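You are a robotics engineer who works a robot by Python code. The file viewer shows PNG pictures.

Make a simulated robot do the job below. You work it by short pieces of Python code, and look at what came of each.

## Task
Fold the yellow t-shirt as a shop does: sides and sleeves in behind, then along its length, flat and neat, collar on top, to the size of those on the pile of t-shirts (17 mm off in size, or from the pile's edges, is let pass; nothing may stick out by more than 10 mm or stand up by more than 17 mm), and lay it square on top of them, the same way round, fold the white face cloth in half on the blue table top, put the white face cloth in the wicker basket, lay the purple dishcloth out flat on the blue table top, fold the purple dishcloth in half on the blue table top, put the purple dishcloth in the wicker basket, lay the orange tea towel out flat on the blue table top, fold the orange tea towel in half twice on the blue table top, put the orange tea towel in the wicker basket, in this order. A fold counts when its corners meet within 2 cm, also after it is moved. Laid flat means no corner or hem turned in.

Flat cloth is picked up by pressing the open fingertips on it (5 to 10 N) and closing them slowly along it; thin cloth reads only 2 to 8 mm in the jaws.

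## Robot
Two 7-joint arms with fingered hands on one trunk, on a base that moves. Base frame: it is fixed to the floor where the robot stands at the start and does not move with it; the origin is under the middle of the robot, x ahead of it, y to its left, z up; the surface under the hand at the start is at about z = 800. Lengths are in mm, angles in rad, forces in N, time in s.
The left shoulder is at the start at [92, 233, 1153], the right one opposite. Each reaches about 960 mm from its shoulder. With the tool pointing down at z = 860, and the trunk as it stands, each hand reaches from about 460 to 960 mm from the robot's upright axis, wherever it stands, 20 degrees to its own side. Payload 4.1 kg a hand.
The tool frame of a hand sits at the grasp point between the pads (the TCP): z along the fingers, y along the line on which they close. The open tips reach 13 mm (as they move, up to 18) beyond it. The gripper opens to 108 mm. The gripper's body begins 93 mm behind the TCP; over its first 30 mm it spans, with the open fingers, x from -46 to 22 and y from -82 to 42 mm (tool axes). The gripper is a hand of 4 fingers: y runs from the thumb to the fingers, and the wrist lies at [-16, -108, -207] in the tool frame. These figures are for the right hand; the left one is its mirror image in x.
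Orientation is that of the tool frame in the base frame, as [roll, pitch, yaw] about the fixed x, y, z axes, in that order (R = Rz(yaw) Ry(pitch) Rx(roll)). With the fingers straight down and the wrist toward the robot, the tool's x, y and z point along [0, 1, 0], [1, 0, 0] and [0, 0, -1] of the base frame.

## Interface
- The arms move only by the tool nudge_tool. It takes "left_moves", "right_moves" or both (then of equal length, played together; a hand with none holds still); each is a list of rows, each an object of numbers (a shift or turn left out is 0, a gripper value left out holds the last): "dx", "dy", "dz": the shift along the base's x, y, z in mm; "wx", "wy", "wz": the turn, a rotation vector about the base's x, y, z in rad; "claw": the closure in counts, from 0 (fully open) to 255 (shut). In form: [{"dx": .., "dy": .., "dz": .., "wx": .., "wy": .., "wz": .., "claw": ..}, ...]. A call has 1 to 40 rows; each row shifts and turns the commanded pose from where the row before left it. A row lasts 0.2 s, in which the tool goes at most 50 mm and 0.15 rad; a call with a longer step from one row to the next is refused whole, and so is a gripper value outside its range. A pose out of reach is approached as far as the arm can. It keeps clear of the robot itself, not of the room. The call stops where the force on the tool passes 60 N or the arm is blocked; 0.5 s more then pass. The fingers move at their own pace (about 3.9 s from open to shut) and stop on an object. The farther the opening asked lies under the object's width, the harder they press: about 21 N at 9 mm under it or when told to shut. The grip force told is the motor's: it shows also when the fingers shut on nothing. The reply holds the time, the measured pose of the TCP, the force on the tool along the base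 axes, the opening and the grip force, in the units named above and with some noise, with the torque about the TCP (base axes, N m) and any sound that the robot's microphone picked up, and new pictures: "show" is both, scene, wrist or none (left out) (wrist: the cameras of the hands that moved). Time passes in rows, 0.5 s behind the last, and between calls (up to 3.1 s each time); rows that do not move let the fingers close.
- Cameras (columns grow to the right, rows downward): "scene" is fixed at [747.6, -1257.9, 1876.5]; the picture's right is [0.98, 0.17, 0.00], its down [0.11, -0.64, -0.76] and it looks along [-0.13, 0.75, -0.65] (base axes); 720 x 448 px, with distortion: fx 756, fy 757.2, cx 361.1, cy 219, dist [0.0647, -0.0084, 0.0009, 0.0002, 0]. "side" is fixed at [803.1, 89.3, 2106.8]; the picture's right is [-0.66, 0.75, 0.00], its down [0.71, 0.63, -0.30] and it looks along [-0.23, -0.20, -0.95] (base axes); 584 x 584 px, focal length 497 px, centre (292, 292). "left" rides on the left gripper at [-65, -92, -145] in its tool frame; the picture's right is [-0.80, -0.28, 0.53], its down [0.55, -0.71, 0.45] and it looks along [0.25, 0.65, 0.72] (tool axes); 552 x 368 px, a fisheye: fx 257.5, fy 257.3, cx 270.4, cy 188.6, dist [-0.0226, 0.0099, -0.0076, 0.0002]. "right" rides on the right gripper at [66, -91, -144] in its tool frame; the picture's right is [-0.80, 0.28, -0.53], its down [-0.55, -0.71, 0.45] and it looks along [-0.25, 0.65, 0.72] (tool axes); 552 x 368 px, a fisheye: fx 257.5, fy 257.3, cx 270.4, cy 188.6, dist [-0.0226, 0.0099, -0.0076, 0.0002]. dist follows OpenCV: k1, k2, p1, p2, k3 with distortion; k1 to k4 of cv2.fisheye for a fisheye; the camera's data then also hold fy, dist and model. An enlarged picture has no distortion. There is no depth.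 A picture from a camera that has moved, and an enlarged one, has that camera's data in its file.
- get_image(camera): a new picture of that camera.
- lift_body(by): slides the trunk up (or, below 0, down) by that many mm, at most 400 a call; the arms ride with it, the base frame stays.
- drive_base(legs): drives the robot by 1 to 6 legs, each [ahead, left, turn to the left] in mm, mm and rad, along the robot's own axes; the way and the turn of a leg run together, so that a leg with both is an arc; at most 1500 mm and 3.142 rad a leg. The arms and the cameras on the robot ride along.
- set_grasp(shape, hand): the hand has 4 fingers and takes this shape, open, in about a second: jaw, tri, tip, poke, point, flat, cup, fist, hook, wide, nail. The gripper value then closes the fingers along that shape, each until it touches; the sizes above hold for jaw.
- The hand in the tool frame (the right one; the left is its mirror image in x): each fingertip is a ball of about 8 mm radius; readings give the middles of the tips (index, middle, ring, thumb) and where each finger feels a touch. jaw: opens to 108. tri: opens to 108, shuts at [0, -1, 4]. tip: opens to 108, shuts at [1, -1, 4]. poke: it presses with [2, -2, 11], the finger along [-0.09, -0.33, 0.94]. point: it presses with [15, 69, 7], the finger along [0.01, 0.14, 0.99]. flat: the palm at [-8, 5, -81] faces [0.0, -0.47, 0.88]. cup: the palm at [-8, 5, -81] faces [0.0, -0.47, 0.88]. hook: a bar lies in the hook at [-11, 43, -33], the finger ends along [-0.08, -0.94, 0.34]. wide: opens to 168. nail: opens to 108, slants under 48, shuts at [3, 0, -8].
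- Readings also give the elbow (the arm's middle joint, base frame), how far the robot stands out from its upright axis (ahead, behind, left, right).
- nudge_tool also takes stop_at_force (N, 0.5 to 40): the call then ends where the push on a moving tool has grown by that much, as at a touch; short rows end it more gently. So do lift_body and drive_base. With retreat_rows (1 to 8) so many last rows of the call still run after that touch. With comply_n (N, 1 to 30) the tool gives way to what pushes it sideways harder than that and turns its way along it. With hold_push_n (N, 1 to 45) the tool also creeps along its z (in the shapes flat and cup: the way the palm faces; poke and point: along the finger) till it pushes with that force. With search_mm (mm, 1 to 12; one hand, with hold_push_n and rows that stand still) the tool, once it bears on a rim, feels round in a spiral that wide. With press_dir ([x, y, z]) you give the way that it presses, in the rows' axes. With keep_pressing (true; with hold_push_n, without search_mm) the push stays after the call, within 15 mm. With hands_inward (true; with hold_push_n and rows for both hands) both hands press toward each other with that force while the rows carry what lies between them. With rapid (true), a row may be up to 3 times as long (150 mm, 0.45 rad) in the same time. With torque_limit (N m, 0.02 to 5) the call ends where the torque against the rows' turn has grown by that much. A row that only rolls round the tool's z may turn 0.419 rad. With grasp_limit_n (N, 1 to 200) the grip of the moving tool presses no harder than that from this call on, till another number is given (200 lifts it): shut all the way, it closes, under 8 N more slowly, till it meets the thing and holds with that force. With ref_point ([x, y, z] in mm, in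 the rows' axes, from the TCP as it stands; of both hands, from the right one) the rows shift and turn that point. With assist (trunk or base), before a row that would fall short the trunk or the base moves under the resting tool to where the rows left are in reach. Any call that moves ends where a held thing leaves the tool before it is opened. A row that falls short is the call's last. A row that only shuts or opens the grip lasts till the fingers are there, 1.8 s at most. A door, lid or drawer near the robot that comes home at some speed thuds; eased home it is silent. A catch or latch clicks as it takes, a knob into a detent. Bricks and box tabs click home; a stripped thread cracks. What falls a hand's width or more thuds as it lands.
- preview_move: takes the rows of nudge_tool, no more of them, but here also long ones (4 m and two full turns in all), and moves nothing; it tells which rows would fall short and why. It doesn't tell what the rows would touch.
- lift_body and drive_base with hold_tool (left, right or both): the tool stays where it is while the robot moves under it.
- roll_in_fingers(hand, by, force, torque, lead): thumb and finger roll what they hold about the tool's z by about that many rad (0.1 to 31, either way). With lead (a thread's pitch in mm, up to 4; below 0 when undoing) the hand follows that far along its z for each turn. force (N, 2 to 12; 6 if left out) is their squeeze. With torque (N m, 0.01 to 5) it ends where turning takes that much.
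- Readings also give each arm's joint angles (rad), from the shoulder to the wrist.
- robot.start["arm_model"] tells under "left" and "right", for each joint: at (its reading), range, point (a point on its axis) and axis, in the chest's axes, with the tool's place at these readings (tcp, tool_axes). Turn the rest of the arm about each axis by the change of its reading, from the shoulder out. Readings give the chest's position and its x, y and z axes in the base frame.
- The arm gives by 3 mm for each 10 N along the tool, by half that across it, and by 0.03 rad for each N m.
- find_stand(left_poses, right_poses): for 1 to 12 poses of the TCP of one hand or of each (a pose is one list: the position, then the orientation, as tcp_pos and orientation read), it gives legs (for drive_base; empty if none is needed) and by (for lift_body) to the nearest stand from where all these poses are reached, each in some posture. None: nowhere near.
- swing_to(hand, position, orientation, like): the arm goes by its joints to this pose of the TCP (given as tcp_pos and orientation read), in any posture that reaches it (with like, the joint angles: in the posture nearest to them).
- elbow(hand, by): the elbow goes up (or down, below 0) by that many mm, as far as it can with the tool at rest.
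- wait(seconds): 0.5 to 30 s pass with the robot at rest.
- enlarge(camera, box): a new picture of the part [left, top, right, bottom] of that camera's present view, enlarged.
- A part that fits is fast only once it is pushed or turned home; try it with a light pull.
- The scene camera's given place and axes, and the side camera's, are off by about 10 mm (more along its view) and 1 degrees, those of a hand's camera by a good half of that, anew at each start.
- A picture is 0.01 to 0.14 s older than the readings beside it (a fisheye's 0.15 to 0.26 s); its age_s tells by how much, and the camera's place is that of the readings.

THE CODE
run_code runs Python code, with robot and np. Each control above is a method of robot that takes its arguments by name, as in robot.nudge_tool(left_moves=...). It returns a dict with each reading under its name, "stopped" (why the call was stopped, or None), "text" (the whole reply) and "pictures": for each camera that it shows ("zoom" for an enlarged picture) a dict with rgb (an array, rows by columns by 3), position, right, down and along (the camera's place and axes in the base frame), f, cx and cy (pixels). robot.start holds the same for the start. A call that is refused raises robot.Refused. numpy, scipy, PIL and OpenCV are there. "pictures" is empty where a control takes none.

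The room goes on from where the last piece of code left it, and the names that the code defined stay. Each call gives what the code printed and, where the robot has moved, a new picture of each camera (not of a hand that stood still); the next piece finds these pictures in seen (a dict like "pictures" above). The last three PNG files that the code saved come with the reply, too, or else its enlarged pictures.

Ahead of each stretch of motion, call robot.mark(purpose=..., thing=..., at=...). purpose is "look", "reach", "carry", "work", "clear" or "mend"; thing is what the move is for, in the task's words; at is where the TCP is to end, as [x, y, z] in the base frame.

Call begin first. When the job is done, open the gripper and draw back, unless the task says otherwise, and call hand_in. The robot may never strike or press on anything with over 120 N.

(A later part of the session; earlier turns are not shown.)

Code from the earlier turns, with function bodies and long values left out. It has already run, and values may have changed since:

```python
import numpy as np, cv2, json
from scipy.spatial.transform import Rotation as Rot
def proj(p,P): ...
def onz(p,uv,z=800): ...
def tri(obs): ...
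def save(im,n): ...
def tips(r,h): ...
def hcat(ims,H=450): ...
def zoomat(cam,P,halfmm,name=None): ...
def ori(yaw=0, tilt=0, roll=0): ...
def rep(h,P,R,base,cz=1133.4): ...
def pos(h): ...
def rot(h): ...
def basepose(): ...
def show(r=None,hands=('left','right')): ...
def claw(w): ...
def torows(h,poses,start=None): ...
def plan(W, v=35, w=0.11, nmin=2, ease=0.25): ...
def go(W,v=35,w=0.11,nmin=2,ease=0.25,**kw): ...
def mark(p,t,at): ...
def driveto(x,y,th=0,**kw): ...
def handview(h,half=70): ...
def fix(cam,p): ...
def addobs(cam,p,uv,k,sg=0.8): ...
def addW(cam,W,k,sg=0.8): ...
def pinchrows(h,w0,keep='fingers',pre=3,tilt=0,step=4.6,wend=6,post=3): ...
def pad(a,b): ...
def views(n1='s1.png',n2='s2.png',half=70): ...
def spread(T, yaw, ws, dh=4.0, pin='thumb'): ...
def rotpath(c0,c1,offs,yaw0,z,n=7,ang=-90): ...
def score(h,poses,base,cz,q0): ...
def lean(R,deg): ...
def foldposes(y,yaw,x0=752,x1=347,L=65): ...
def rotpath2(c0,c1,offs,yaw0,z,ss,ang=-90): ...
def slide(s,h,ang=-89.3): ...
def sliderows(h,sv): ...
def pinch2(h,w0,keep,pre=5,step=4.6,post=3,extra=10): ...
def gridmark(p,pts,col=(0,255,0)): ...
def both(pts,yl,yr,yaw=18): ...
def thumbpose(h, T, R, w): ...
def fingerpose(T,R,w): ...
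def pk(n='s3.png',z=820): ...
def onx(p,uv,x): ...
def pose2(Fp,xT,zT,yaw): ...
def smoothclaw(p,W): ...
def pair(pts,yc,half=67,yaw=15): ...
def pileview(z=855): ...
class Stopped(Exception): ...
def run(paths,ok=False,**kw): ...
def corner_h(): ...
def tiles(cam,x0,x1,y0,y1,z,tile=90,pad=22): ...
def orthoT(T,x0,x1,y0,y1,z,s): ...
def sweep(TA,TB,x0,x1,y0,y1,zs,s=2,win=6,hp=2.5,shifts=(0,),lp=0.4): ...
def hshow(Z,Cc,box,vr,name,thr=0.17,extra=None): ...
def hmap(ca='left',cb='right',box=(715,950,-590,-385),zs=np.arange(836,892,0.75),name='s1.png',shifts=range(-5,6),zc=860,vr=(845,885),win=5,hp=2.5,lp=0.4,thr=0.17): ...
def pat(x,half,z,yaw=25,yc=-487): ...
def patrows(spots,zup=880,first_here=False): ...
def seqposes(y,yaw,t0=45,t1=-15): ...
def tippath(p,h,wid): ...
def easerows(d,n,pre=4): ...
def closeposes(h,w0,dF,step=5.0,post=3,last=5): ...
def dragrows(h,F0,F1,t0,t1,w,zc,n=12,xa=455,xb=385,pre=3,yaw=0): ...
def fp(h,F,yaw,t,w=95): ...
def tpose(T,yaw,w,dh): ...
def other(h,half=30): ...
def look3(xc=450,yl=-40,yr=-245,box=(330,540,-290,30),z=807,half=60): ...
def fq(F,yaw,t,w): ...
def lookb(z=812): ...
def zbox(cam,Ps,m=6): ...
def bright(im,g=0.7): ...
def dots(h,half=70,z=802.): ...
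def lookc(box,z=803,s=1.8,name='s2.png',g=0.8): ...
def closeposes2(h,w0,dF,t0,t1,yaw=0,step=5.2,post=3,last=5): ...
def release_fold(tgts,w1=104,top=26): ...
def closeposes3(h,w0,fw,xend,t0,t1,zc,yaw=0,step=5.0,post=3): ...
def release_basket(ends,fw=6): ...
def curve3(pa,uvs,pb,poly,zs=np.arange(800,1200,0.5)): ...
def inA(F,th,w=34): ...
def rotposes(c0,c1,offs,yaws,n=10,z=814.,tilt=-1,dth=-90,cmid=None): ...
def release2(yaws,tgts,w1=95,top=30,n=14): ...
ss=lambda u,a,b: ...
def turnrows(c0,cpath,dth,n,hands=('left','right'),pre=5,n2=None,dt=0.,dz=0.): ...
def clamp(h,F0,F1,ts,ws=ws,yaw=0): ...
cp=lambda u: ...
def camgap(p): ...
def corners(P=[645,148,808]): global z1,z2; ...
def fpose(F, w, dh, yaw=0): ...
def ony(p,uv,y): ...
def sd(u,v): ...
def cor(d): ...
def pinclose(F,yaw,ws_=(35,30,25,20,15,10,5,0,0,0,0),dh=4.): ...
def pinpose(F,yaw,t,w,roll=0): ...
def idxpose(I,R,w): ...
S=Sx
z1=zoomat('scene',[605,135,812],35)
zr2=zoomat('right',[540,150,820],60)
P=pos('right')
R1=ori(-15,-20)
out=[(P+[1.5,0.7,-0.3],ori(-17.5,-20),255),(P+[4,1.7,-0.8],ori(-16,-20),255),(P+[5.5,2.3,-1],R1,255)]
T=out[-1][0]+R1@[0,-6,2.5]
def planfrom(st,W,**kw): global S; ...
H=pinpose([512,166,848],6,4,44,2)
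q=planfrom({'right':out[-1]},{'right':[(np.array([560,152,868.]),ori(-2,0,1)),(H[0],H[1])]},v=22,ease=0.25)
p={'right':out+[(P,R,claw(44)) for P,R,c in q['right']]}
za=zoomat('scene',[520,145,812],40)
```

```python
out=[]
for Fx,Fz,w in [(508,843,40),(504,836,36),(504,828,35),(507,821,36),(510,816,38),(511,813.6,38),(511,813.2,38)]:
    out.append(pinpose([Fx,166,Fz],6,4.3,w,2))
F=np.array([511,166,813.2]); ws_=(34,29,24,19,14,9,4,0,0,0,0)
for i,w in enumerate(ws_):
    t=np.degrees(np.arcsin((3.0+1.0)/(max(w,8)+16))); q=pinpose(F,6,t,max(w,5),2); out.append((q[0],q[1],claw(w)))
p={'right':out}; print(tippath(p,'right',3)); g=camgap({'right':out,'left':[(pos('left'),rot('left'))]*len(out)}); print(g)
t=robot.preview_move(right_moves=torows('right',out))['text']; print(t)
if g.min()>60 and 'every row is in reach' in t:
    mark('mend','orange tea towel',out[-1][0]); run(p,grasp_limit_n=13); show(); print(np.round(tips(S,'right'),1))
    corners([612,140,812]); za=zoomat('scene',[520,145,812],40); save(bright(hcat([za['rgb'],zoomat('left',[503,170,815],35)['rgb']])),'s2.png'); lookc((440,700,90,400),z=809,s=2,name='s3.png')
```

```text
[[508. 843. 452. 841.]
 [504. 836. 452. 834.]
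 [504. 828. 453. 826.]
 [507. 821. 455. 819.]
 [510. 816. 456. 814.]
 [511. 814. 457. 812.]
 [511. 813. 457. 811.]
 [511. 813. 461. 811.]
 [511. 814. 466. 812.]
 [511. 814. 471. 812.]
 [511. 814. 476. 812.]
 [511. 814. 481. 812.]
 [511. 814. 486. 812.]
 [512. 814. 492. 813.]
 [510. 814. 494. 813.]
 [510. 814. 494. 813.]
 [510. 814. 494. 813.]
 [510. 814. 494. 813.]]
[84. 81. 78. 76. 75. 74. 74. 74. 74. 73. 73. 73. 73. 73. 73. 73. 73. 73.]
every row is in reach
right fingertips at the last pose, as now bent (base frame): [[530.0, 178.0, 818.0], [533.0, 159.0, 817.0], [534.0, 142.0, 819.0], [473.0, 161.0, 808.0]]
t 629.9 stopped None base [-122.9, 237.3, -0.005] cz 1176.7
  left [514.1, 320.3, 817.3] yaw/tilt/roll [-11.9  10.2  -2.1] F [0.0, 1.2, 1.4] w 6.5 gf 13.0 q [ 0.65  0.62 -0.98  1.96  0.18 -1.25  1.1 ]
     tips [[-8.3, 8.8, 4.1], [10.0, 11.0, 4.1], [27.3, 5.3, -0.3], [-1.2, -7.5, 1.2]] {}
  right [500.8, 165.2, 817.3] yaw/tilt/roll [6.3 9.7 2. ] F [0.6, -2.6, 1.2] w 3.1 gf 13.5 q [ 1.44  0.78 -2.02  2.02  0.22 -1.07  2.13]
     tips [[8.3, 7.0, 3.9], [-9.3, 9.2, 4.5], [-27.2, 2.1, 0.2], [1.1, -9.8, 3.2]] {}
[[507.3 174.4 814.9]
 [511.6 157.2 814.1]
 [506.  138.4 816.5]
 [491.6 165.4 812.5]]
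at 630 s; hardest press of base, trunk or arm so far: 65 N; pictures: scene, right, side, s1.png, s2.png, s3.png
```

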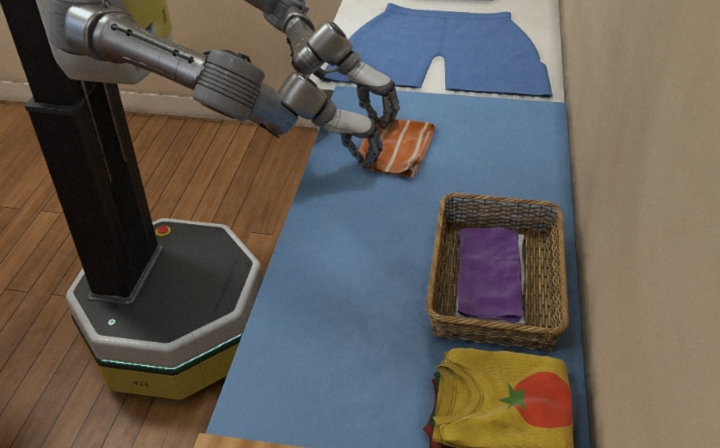

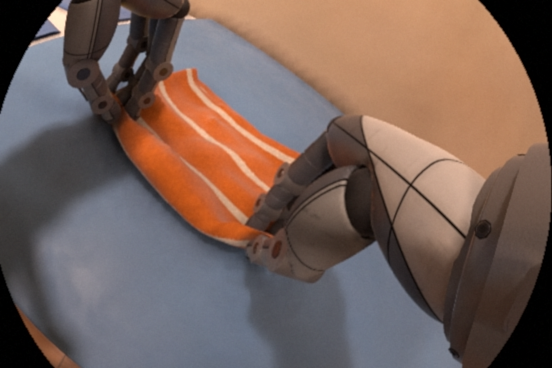

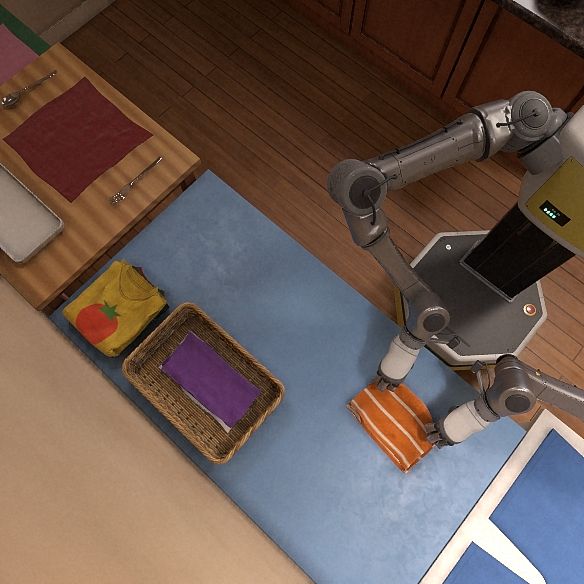

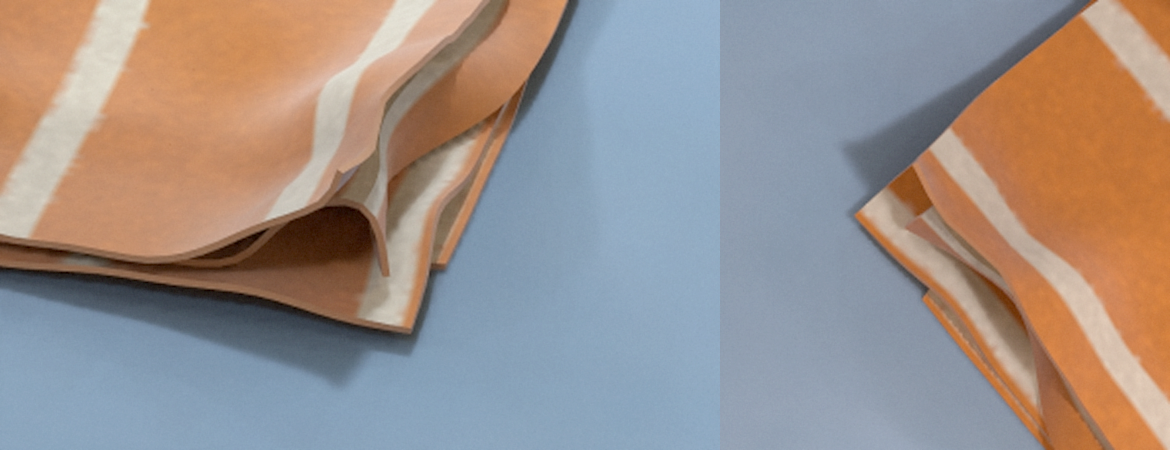

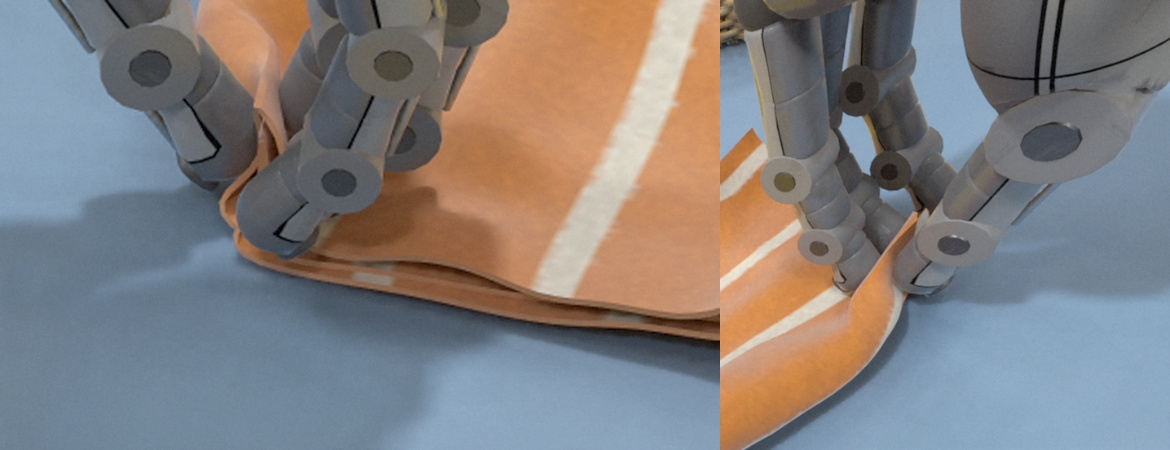

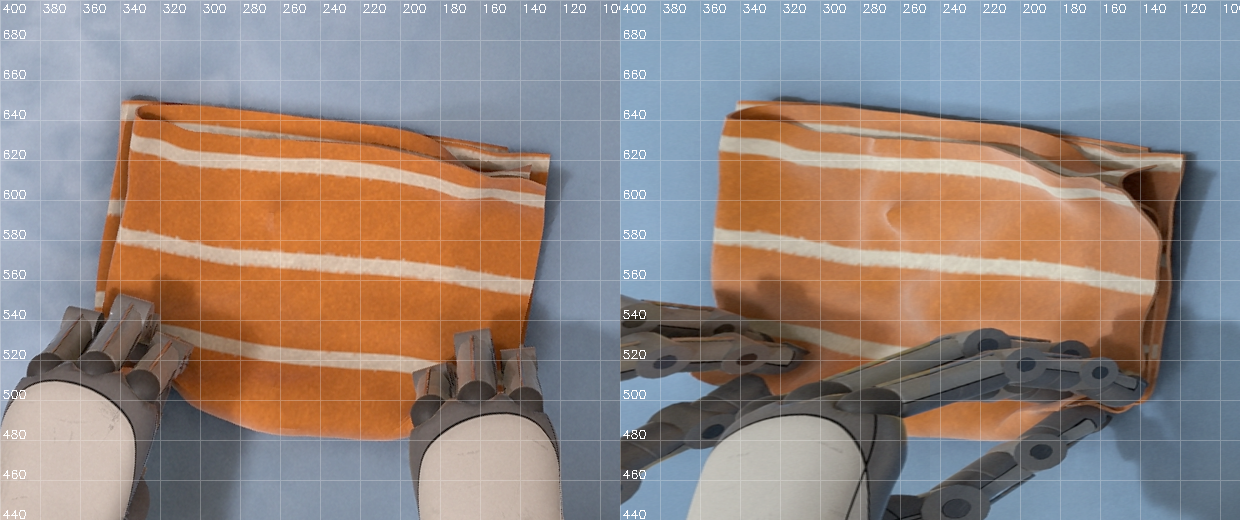

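```python
PL,PR=pos('left'),pos('right')
pts=[(517,845,9,0.1),(545,895,6,0.45),(585,940,3,0.8),(612,975,0,1)]
W={'left':[([x+6.6*(1-f),320.3+0.2*f,z],ori(-12+4*f,t,-2)) for x,z,t,f in pts],'right':[([x-6.6*(1-f),165.2-0.7*f,z],ori(6.3+4*f,t,2)) for x,z,t,f in pts]}
p=plan(W,v=20,w=0.09); g=camgap(p); print(g)
t=robot.preview_move(**{h+'_moves':torows(h,q) for h,q in p.items()})['text']; print(t)
if g.min()>60 and 'every row is in reach' in t:
    mark('mend','orange tea towel',p['right'][-1][0]); run(p); show()
    z1=zoomat('scene',[612,150,905],80); zr=zoomat('right',[612,200,870],90); zl=zoomat('left',[612,220,870],90)
    save(bright(z1['rgb']),'s1.png'); save(bright(np.hstack([zl['rgb'],zr['rgb']])),'s2.png')
```

```text
[73. 73. 72. 72. 71. 70. 70. 69. 68. 67. 67. 66. 66.]
every row is in reach
left fingertips at the last pose, as now bent (base frame): [[620.0, 310.0, 971.0], [625.0, 328.0, 970.0], [623.0, 346.0, 974.0], [606.0, 320.0, 974.0]]
right fingertips at the last pose, as now bent (base frame): [[618.0, 174.0, 970.0], [622.0, 157.0, 969.0], [619.0, 139.0, 973.0], [603.0, 164.0, 971.0]]
t 633.2 stopped None base [-122.9, 237.3, -0.005] cz 1177.4
  left [613.0, 320.2, 974.3] yaw/tilt/roll [-8.3  0.5 -2.2] F [-1.0, -0.2, 0.5] w 4.1 gf 12.5 q [ 1.06  0.58 -0.81  1.72  0.69 -1.5   0.96]
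     tips [[-8.3, 8.8, 4.1], [9.0, 10.9, 3.9], [27.6, 4.5, 0.8], [-1.9, -7.0, 2.3]] {}
  right [612.9, 164.2, 974.0] yaw/tilt/roll [10.   0.1  2.1] F [-0.1, -1.9, -1.5] w 0.0 gf 13.4 q [ 1.87  0.79 -2.06  1.77  1.05 -0.65  1.58]
     tips [[8.5, 5.9, 4.2], [-9.2, 6.6, 5.2], [-26.8, 0.3, 0.0], [1.4, -11.4, 3.5]] {}
at 633 s; hardest press of base, trunk or arm so far: 65 N; pictures: scene, right, left, side, s1.png, s2.png
```

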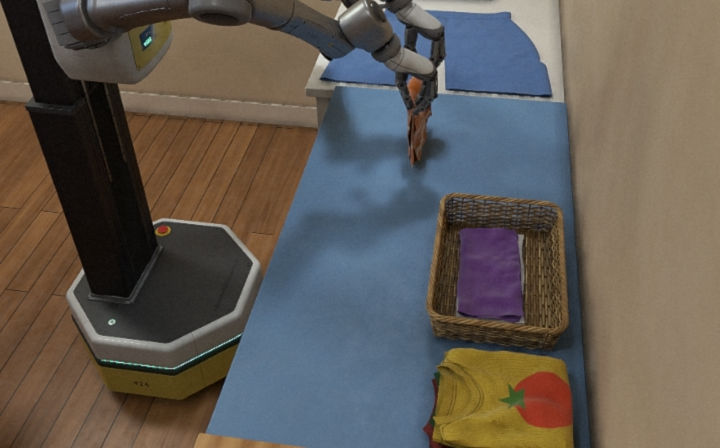

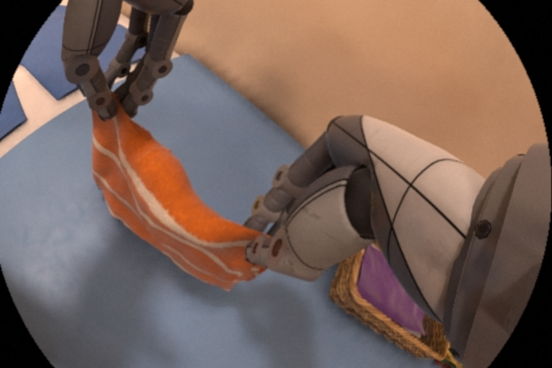

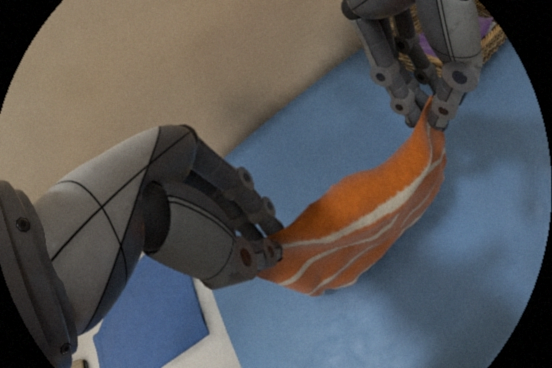

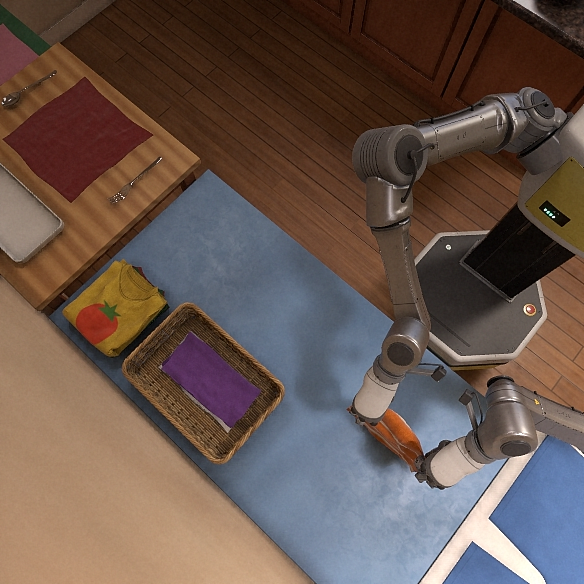

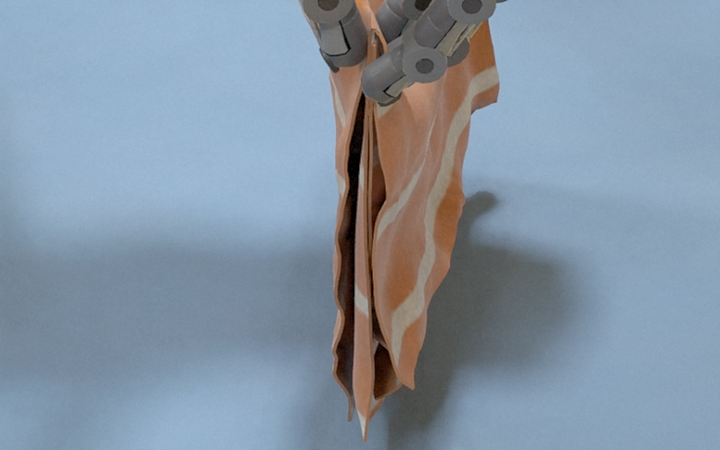

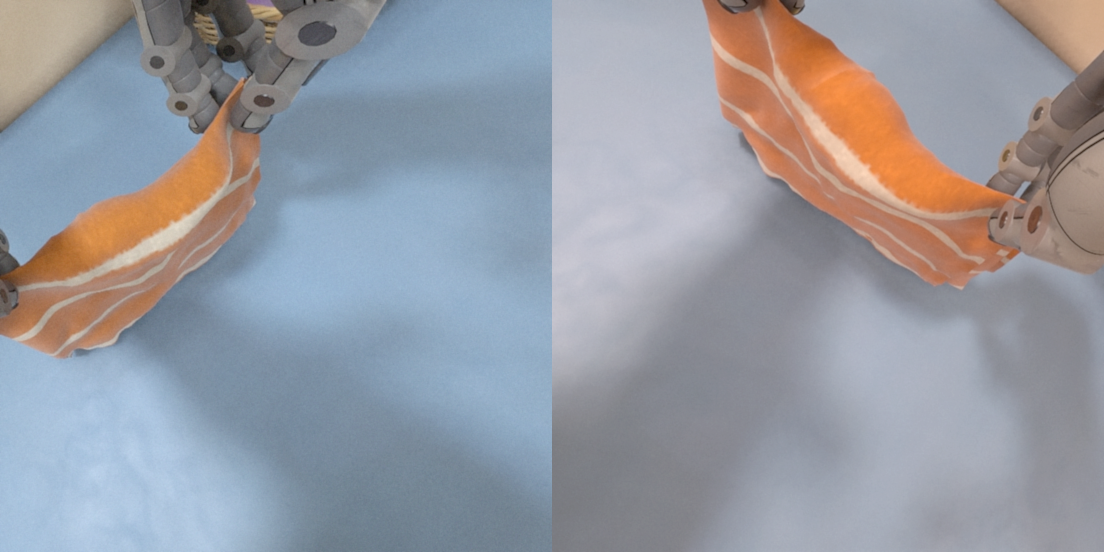

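```python
z1=zoomat('scene',[615,145,858],26); zr=zoomat('right',[612,145,860],32); zl=zoomat('left',[612,145,860],40)
save(bright(z1['rgb']),'s1.png'); save(bright(np.hstack([zl['rgb'],zr['rgb']])),'s2.png')
```

```text
at 636 s; hardest press of base, trunk or arm so far: 65 N; pictures: s1.png, s2.png
```

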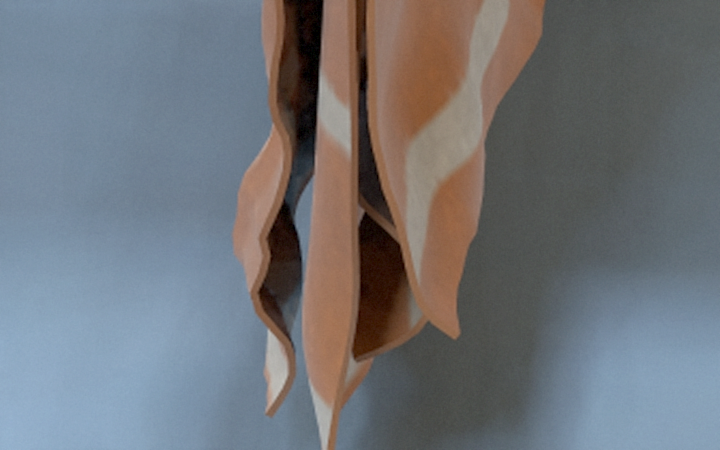

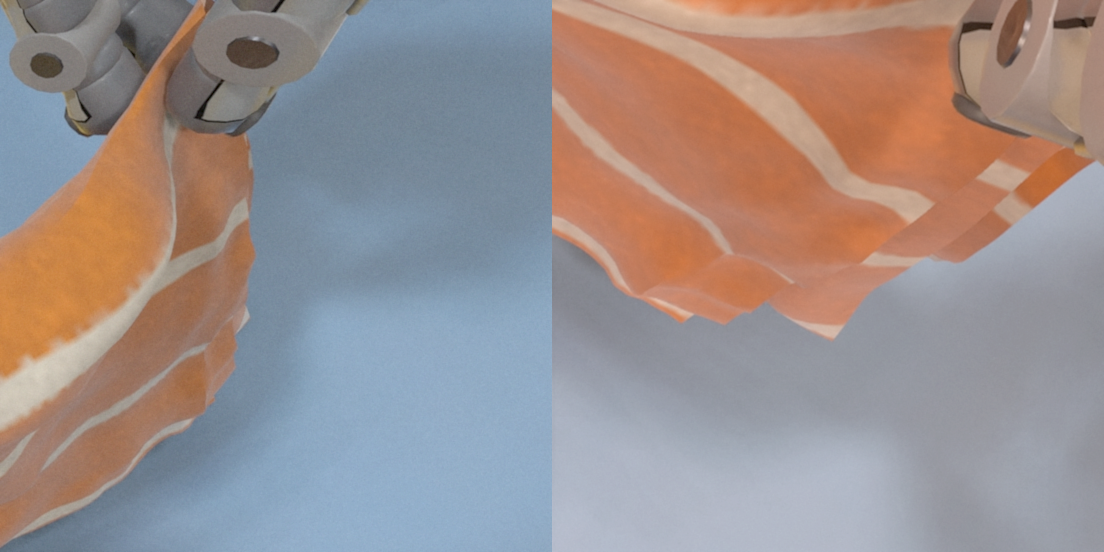

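```python
for n,a,b in [('B1',(270,414),(220,302)),('B1 alt',(270,414),(172,323)),('T1',(329,458),(284,339)),('B2',(457,337),(405,262)),('B2 alt',(457,337),(378,257))]:
    print(n,tri([(z1,a),(zr,b)]))
print('T1 left',tri([(z1,(329,458)),(zl,(250,316))]))
z1=zoomat('scene',[615,145,850],22); save(bright(z1['rgb']),'s1.png')
zs=zoomat('side',[612,200,900],110); save(bright(zs['rgb']),'s2.png')
zr2=zoomat('right',[608,150,856],16); save(bright(zr2['rgb']),'s3.png')
```

```text
B1 (array([606.08937112, 144.54238981, 823.93654434]), [np.float64(3.6783739268440443), np.float64(3.678373926844141)])
B1 alt (array([602.46103807, 149.992794  , 818.41562384]), [np.float64(0.4711374992279235), np.float64(0.4711374992282309)])
T1 (array([612.05356052, 130.85849448, 825.1883251 ]), [np.float64(0.7274508218500394), np.float64(0.7274508218499696)])
B2 (array([629.24277679, 125.04386609, 852.3598494 ]), [np.float64(1.8390043470158755), np.float64(1.8390043470156359)])
B2 alt (array([628.51045722, 129.38244825, 848.99328013]), [np.float64(2.2301772439264345), np.float64(2.2301772439264687)])
T1 left (array([612.43009645, 131.5902231 , 824.8667448 ]), [np.float64(0.25628272257396345), np.float64(0.2562827225739643)])
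at 636 s; hardest press of base, trunk or arm so far: 65 N; pictures: s1.png, s2.png, s3.png
```

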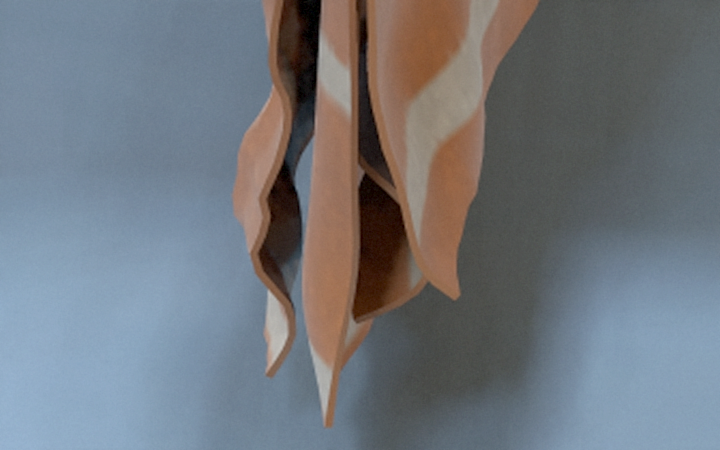

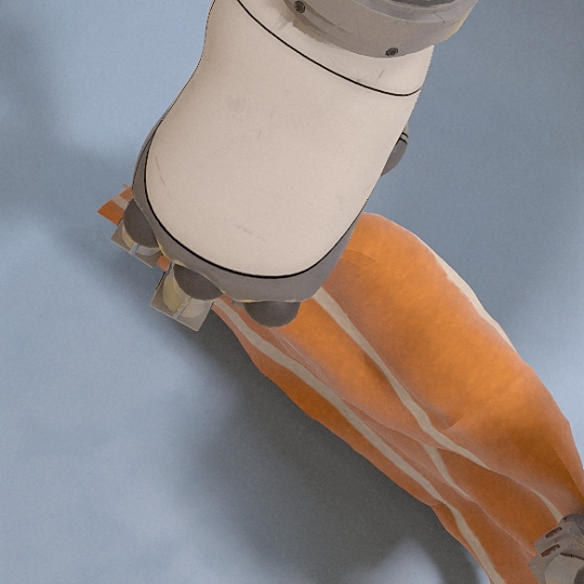

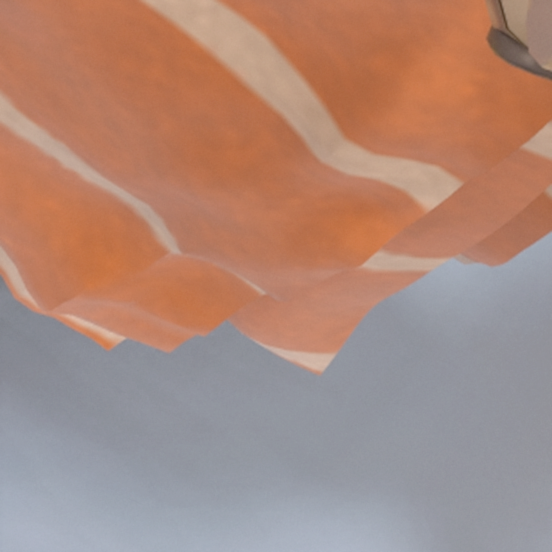

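```python
for n,a,b in [('B1',(270,377),(110,348)),('B1 wave',(253,256),(170,351)),('T1',(328,426),(320,373)),('B2',(458,299),(497,265)),('B2b',(458,299),(460,257))]:
    print(n,tri([(z1,a),(zr2,b)]))
print('B2 side',tri([(z1,(458,299)),(zs,(97,211))]))
print('B1 left',tri([(z1,(270,377)),(zl,(192,422))]), tri([(z1,(270,377)),(zl,(205,410))]))
```

```text
B1 (array([600.76538075, 156.43132033, 812.77228338]), [np.float64(0.6084689777171349), np.float64(0.6084689777172053)])
B1 wave (array([598.12771489, 153.14673788, 836.76284855]), [np.float64(0.5237992121932069), np.float64(0.5237992121933135)])
T1 (array([612.00550238, 131.15645527, 823.69774471]), [np.float64(0.6360263832988154), np.float64(0.6360263832989013)])
B2 (array([629.42195803, 124.79890206, 852.34803582]), [np.float64(1.8303306907709262), np.float64(1.8303306907709544)])
B2b (array([628.76649088, 129.10529864, 849.04300157]), [np.float64(2.143100032954074), np.float64(2.143100032953885)])
B2 side (array([630.49368143, 130.22920881, 849.3442156 ]), [np.float64(0.1802233219936804), np.float64(0.1802233219936517)])
B1 left (array([600.70975612, 165.27623692, 806.55244232]), [np.float64(0.2766576742561261), np.float64(0.27665767425617555)]) (array([600.83239528, 160.52828744, 809.94681878]), [np.float64(0.09926754872798732), np.float64(0.09926754872792667)])
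at 636 s; hardest press of base, trunk or arm so far: 65 N; pictures: none, as the robot has not moved
```

```python
zl2=zoomat('left',[605,155,845],26); zr3=zoomat('right',[606,150,840],22)
ims=[]
for zz in (zl2,zr3):
    im=bright(zz['rgb']).copy()
    for uv,col in (((270,377),(0,255,0)),((328,426),(0,0,255)),((253,256),(255,0,255))):
        for z in range(805,851,5):
            X=onz(z1,uv,z); q=proj(zz,X); cv2.circle(im,tuple(int(round(a)) for a in q),2,col,-1)
            if z%10==0: cv2.putText(im,str(z),(int(q[0])+3,int(q[1])+12),cv2.FONT_HERSHEY_SIMPLEX,0.35,col,1)
    ims.append(im)
save(np.hstack(ims),'s1.png'); save(bright(zoomat('scene',[612,150,900],62)['rgb']),'s2.png'); save(bright(zoomat('scene',[612,150,965],25)['rgb']),'s3.png')
```

```text
at 636 s; hardest press of base, trunk or arm so far: 65 N; pictures: s1.png, s2.png, s3.png
```

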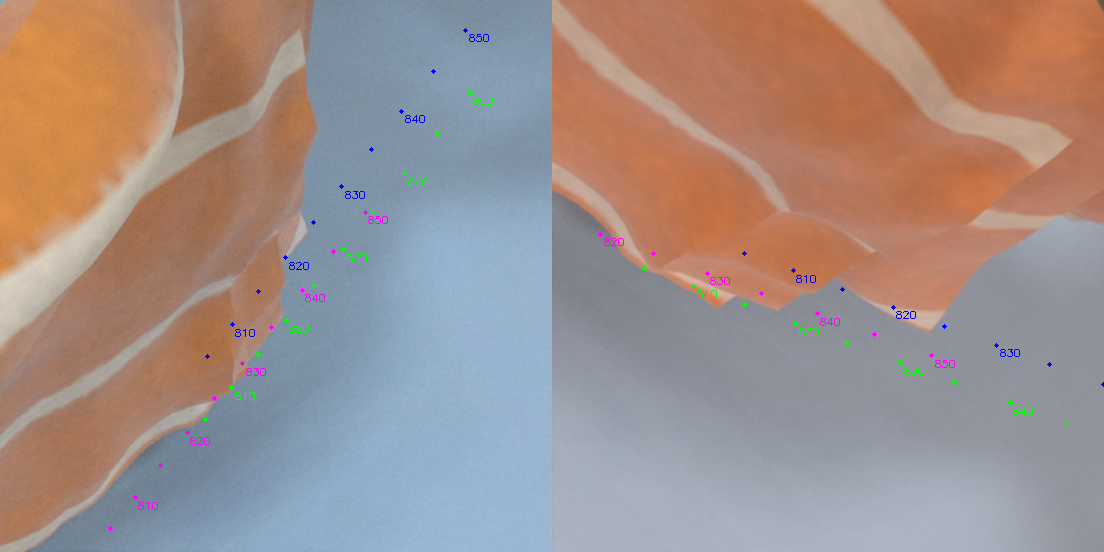

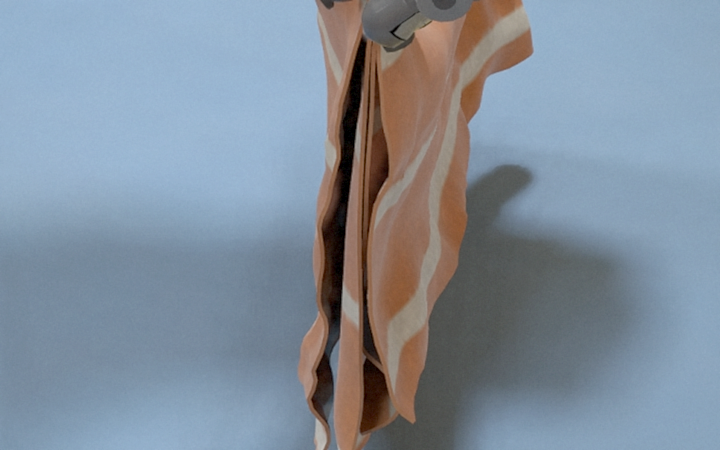

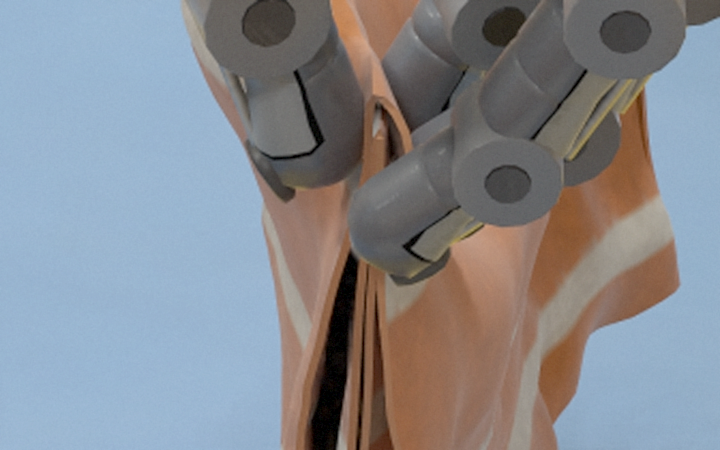

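```python
zl3=zoomat('left',[612,335,860],60); zr4=zoomat('right',[612,335,870],60); zs2=zoomat('scene',[630,335,860],50)
save(bright(np.hstack([zl3['rgb'],zr4['rgb']])),'s1.png'); save(bright(zs2['rgb']),'s2.png')
b=basepose(); cz=S['chest position'][2]
for h,y,yw in (('left',320,-8),('right',164,10)):
    for x,z,t in ((420,990,0),(338,965,0),(335,915,0),(400,905,-6),(460,865,-12),(495,822,-15)):
        print(h,x,z,rep(h,np.array([x,y,z],float),ori(yw,t),[-192,237,0],cz))
```

```text
left 420 990 l [420 320 990] e=0 m=0.32(j4) q=[ 1.4  0.9 -1.4  2.2  0.9 -1.4  1.5] el=[ 221  681 1203]
left 338 965 l [338 320 965] e=0 m=0.08(j4) q=[ 1.3  0.9 -1.4  2.4  0.7 -1.5  1.7] el=[ 213  693 1173]
left 335 915 l [335 320 915] e=0 m=0.11(j4) q=[ 1.2  0.9 -1.4  2.4  0.6 -1.5  1.7] el=[ 207  692 1129]
left 400 905 l [400 320 905] e=0 m=0.36(j4) q=[ 1.2  0.9 -1.4  2.2  0.8 -1.3  1.5] el=[ 221  676 1148]
left 460 865 l [460 320 865] e=0 m=0.66(j4) q=[ 1.2  0.8 -1.4  1.9  0.9 -1.3  1.3] el=[ 237  644 1129]
left 495 822 l [495 320 822] e=0 m=0.82(j6) q=[ 1.2  0.7 -1.4  1.6  1.  -1.2  1.2] el=[ 245  615 1106]
right 420 990 r [420 164 990] e=0 m=0.33(j4) q=[ 1.4  0.9 -1.3  2.2  0.9 -1.4  1.5] el=[ 225 -201 1191]
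right 338 965 r [338 164 965] e=0 m=0.09(j4) q=[ 1.3  0.9 -1.4  2.4  0.7 -1.5  1.7] el=[ 217 -212 1182]
right 335 915 r [335 164 915] e=0 m=0.12(j4) q=[ 1.1  0.9 -1.4  2.4  0.6 -1.5  1.6] el=[ 208 -211 1113]
right 400 905 r [400 164 905] e=0 m=0.37(j4) q=[ 1.1  0.8 -1.3  2.1  0.8 -1.4  1.4] el=[ 218 -194 1107]
right 460 865 r [460 164 865] e=0 m=0.68(j6) q=[ 1.2  0.7 -1.3  1.8  0.9 -1.3  1.2] el=[ 233 -161 1097]
right 495 822 r [495 164 822] e=0 m=0.75(j6) q=[ 1.1  0.6 -1.3  1.6  0.9 -1.3  1.1] el=[ 240 -132 1077]
at 636 s; hardest press of base, trunk or arm so far: 65 N; pictures: s1.png, s2.png
```

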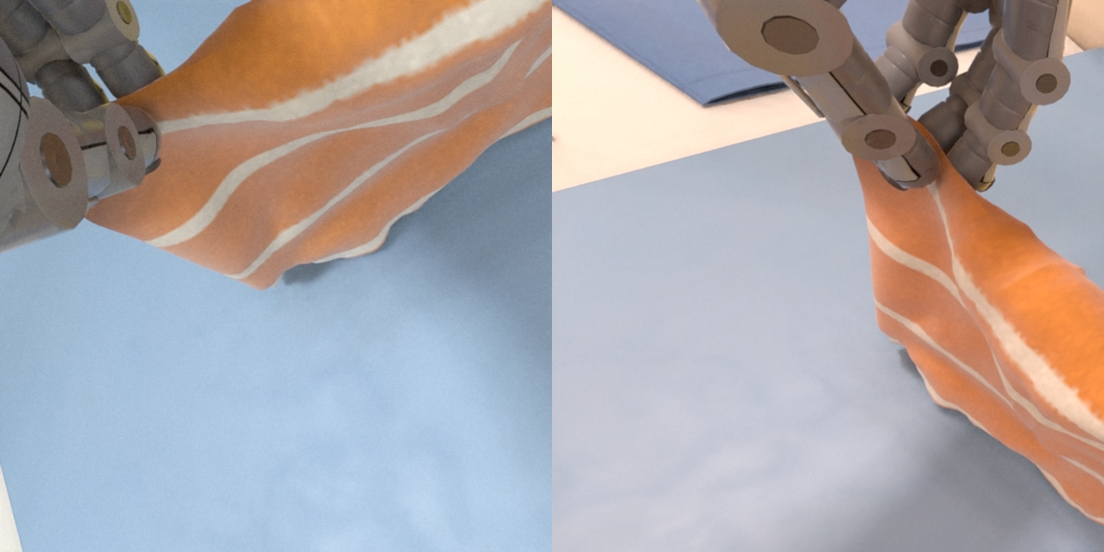

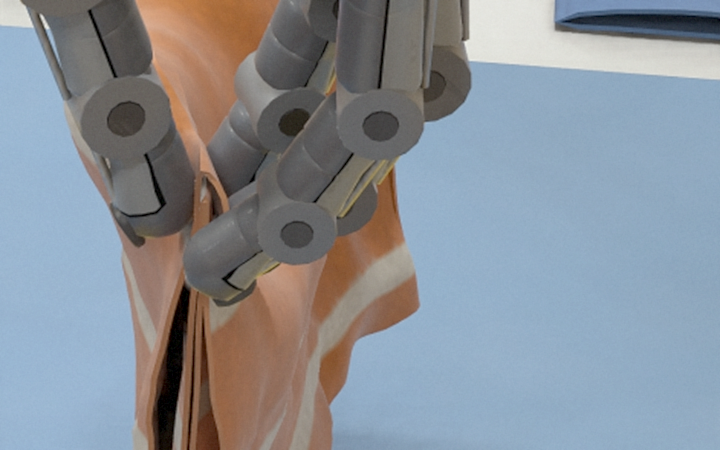

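```python
for y in (325,335,345): print(np.round(ony(zs2,(418,305),y),1), np.round(ony(zs2,(345,370),y-30),1))
lookc((520,720,100,380),z=850,s=2,name='s3.png')
```

```text
[644.6 325.  847.7] [631.7 295.  849.1]
[643.9 335.  841.3] [630.9 305.  842.5]
[643.3 345.  834.9] [630.2 315.  836. ]
at 636 s; hardest press of base, trunk or arm so far: 65 N; pictures: s3.png
```

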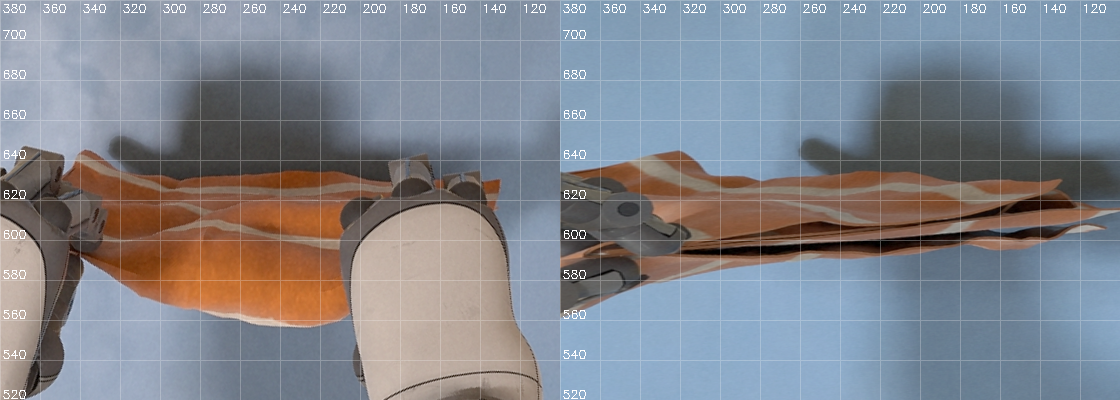

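```python
W={'left':[([575,320.2,992],ori(-8.3,0,-2)),([470,320.2,990],ori(-8.3,-6,-2)),([436,320.2,975],ori(-8.3,-10,-2))],'right':[([575,164.2,992],ori(10,0,2)),([470,164.2,990],ori(10,-6,2)),([436,164.2,975],ori(10,-10,2))]}
p=plan(W,v=20,w=0.09); g=camgap(p); print(g)
t=robot.preview_move(**{h+'_moves':torows(h,q) for h,q in p.items()})['text']; print(t)
if g.min()>60 and 'every row is in reach' in t:
    mark('mend','orange tea towel',[344,164,975]); run(p); driveto(-215,237.3,-0.003); show()
    save(bright(zoomat('scene',[350,200,880],120)['rgb']),'s1.png')
```

```text
[67. 66. 66. 66. 65. 64. 63. 63. 61. 60. 59. 58. 57.]
every row is in reach
left fingertips at the last pose, as now bent (base frame): [[443.0, 310.0, 970.0], [447.0, 327.0, 969.0], [443.0, 346.0, 974.0], [428.0, 320.0, 975.0]]
right fingertips at the last pose, as now bent (base frame): [[439.0, 175.0, 970.0], [443.0, 156.0, 968.0], [440.0, 138.0, 974.0], [424.0, 164.0, 973.0]]
at 636 s; hardest press of base, trunk or arm so far: 65 N; pictures: scene, side
```

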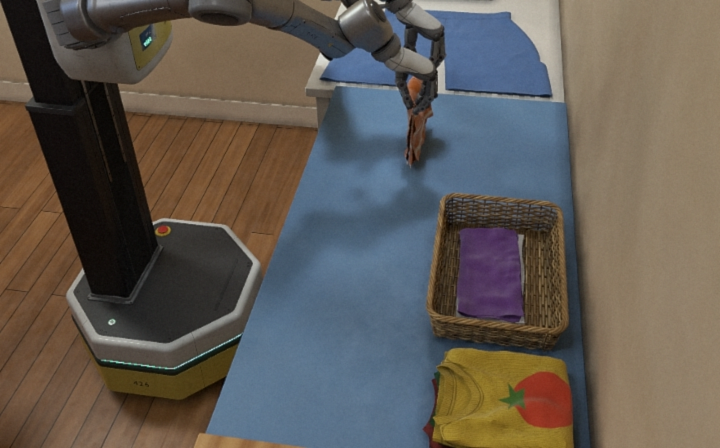

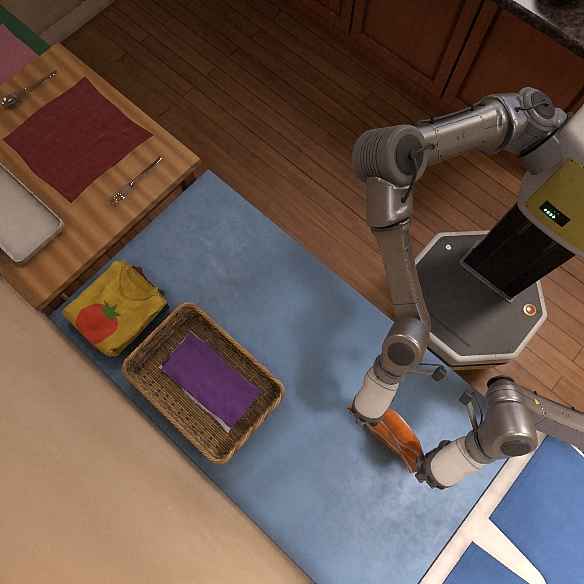

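```python
W={'left':[([575,320.2,992],ori(-8.3,0,-2)),([470,320.2,990],ori(-8.3,-6,-4)),([436,320.2,975],ori(-8.3,-10,-5))],'right':[([575,164.2,992],ori(10,0,2)),([470,164.2,990],ori(10,-6,4)),([436,164.2,975],ori(10,-10,5))]}
p=plan(W,v=20,w=0.09); g=camgap(p); print(g)
t=robot.preview_move(**{h+'_moves':torows(h,q) for h,q in p.items()})['text']; print(t)
if g.min()>60 and 'every row is in reach' in t:
    mark('mend','orange tea towel',[344,164,975]); run(p); driveto(-215,237.3,-0.003); show()
    save(bright(zoomat('scene',[350,200,880],120)['rgb']),'s1.png')
```

```text
[67. 66. 66. 66. 66. 67. 68. 69. 70. 71. 72. 72. 72.]
every row is in reach
left fingertips at the last pose, as now bent (base frame): [[443.0, 310.0, 970.0], [447.0, 327.0, 969.0], [443.0, 346.0, 972.0], [428.0, 320.0, 975.0]]
right fingertips at the last pose, as now bent (base frame): [[439.0, 175.0, 971.0], [443.0, 156.0, 968.0], [440.0, 138.0, 973.0], [424.0, 164.0, 973.0]]
t 641.1 stopped None base [-221.4, 239.3, -0.005] cz 1177.9
  left [342.6, 321.9, 975.2] yaw/tilt/roll [ -8.  -10.5  -4.8] F [-0.6, 1.6, 0.0] w 4.1 gf 13.2 q [ 1.    0.74 -0.84  2.25  0.94 -1.76  1.33]
     tips [[-8.3, 8.8, 4.1], [9.0, 10.9, 3.9], [27.6, 4.5, 0.8], [-1.9, -7.0, 2.3]] {}
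  right [343.1, 165.7, 974.7] yaw/tilt/roll [ 10.2 -10.1   4.8] F [0.1, -1.6, -1.1] w 0.0 gf 12.9 q [ 1.96  0.95 -2.06  2.27  1.04 -0.81  1.8 ]
     tips [[8.3, 5.0, 3.3], [-9.2, 6.6, 5.2], [-26.8, 0.3, 0.0], [1.4, -11.4, 3.5]] {}
at 641 s; hardest press of base, trunk or arm so far: 65 N; pictures: scene, right, left, side, s1.png
```

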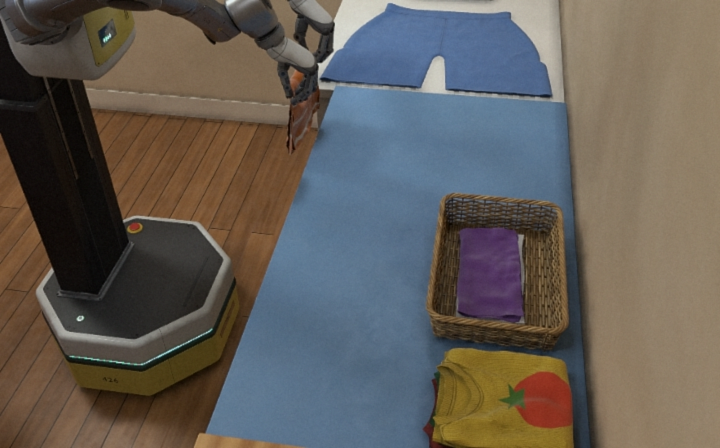

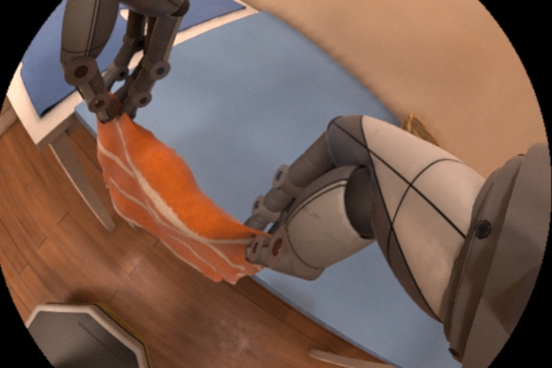

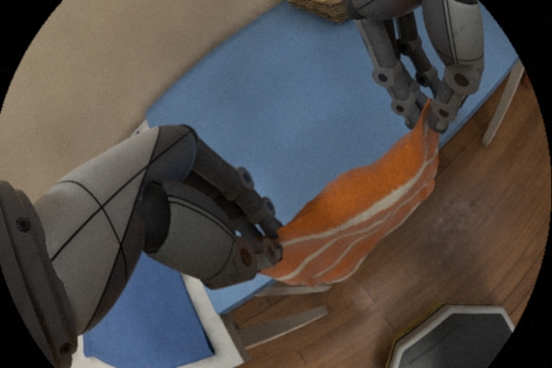

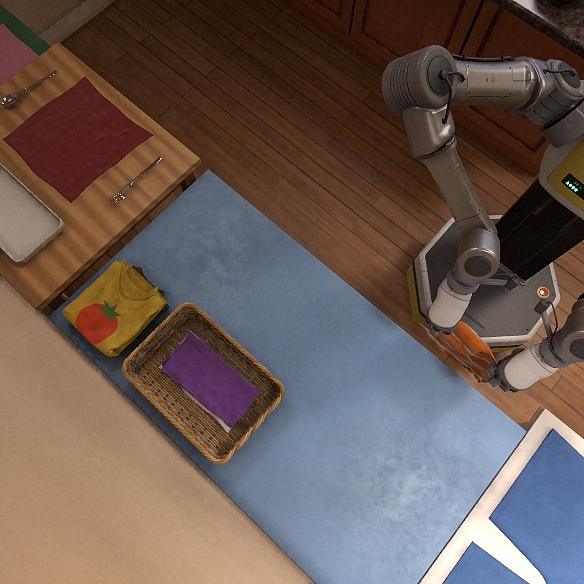

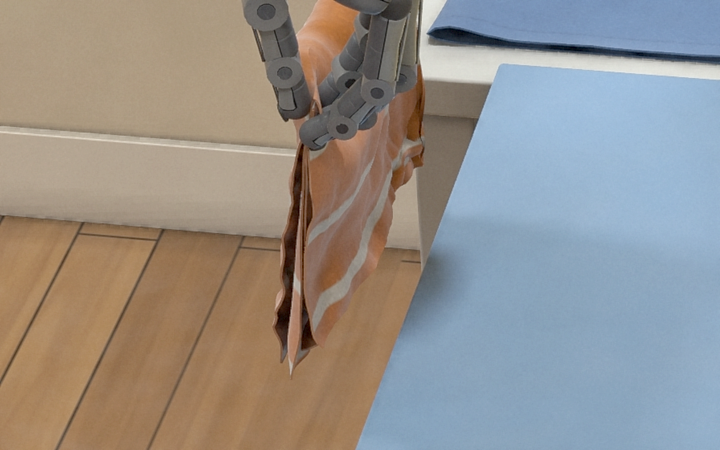

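```python
pts=[(349,925,-11),(362,905,-12),(400,888,-15),(445,858,-19),(478,826,-22)]
W={'left':[([x,321.8,z],ori(-8,t,-5+(t+10)*0.2)) for x,z,t in pts],'right':[([x,165.8,z],ori(10,t,5-(t+10)*0.2)) for x,z,t in pts]}
p=plan(W,v=16,w=0.09); g=camgap(p); print(g)
t=robot.preview_move(**{h+'_moves':torows(h,q) for h,q in p.items()})['text']; print(t)
if g.min()>60 and 'every row is in reach' in t:
    mark('mend','orange tea towel',p['right'][-1][0]); run(p); show()
    z1=zoomat('scene',[400,145,805],60); save(bright(z1['rgb']),'s1.png'); lookc((290,550,90,400),z=806,s=2,name='s3.png')
    save(bright(np.hstack([zoomat('left',[380,300,805],90)['rgb'],zoomat('right',[380,180,805],90)['rgb']])),'s2.png')
```

```text
[71. 71. 72. 72. 72. 72. 72. 72. 73. 73. 73. 73. 73. 73. 73. 73. 73. 73.
 73.]
every row is in reach
left fingertips at the last pose, as now bent (base frame): [[483.0, 311.0, 820.0], [487.0, 329.0, 817.0], [483.0, 348.0, 821.0], [470.0, 321.0, 827.0]]
right fingertips at the last pose, as now bent (base frame): [[479.0, 176.0, 822.0], [483.0, 157.0, 818.0], [481.0, 139.0, 823.0], [466.0, 165.0, 827.0]]
t 648.5 stopped None base [-221.3, 239.3, -0.005] cz 1178.5
  left [477.7, 322.1, 825.8] yaw/tilt/roll [ -7.8 -21.8  -7.3] F [-1.2, 0.5, 0.1] w 4.1 gf 13.0 q [ 1.    0.54 -0.95  1.5   0.97 -1.42  0.93]
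     tips [[-8.3, 8.8, 4.1], [9.0, 10.9, 3.9], [27.6, 4.5, 0.8], [-1.9, -7.0, 2.3]] {}
  right [477.7, 166.0, 826.0] yaw/tilt/roll [ 10.  -22.2   7.4] F [0.2, -0.8, 0.7] w 0.0 gf 13.3 q [ 1.69  0.61 -2.06  1.52  1.63 -0.62  1.13]
     tips [[8.3, 5.0, 3.3], [-9.2, 6.6, 5.2], [-26.8, 0.3, 0.0], [1.4, -11.4, 3.5]] {}
at 649 s; hardest press of base, trunk or arm so far: 65 N; pictures: scene, right, left, side, s1.png, s3.png, s2.png
```

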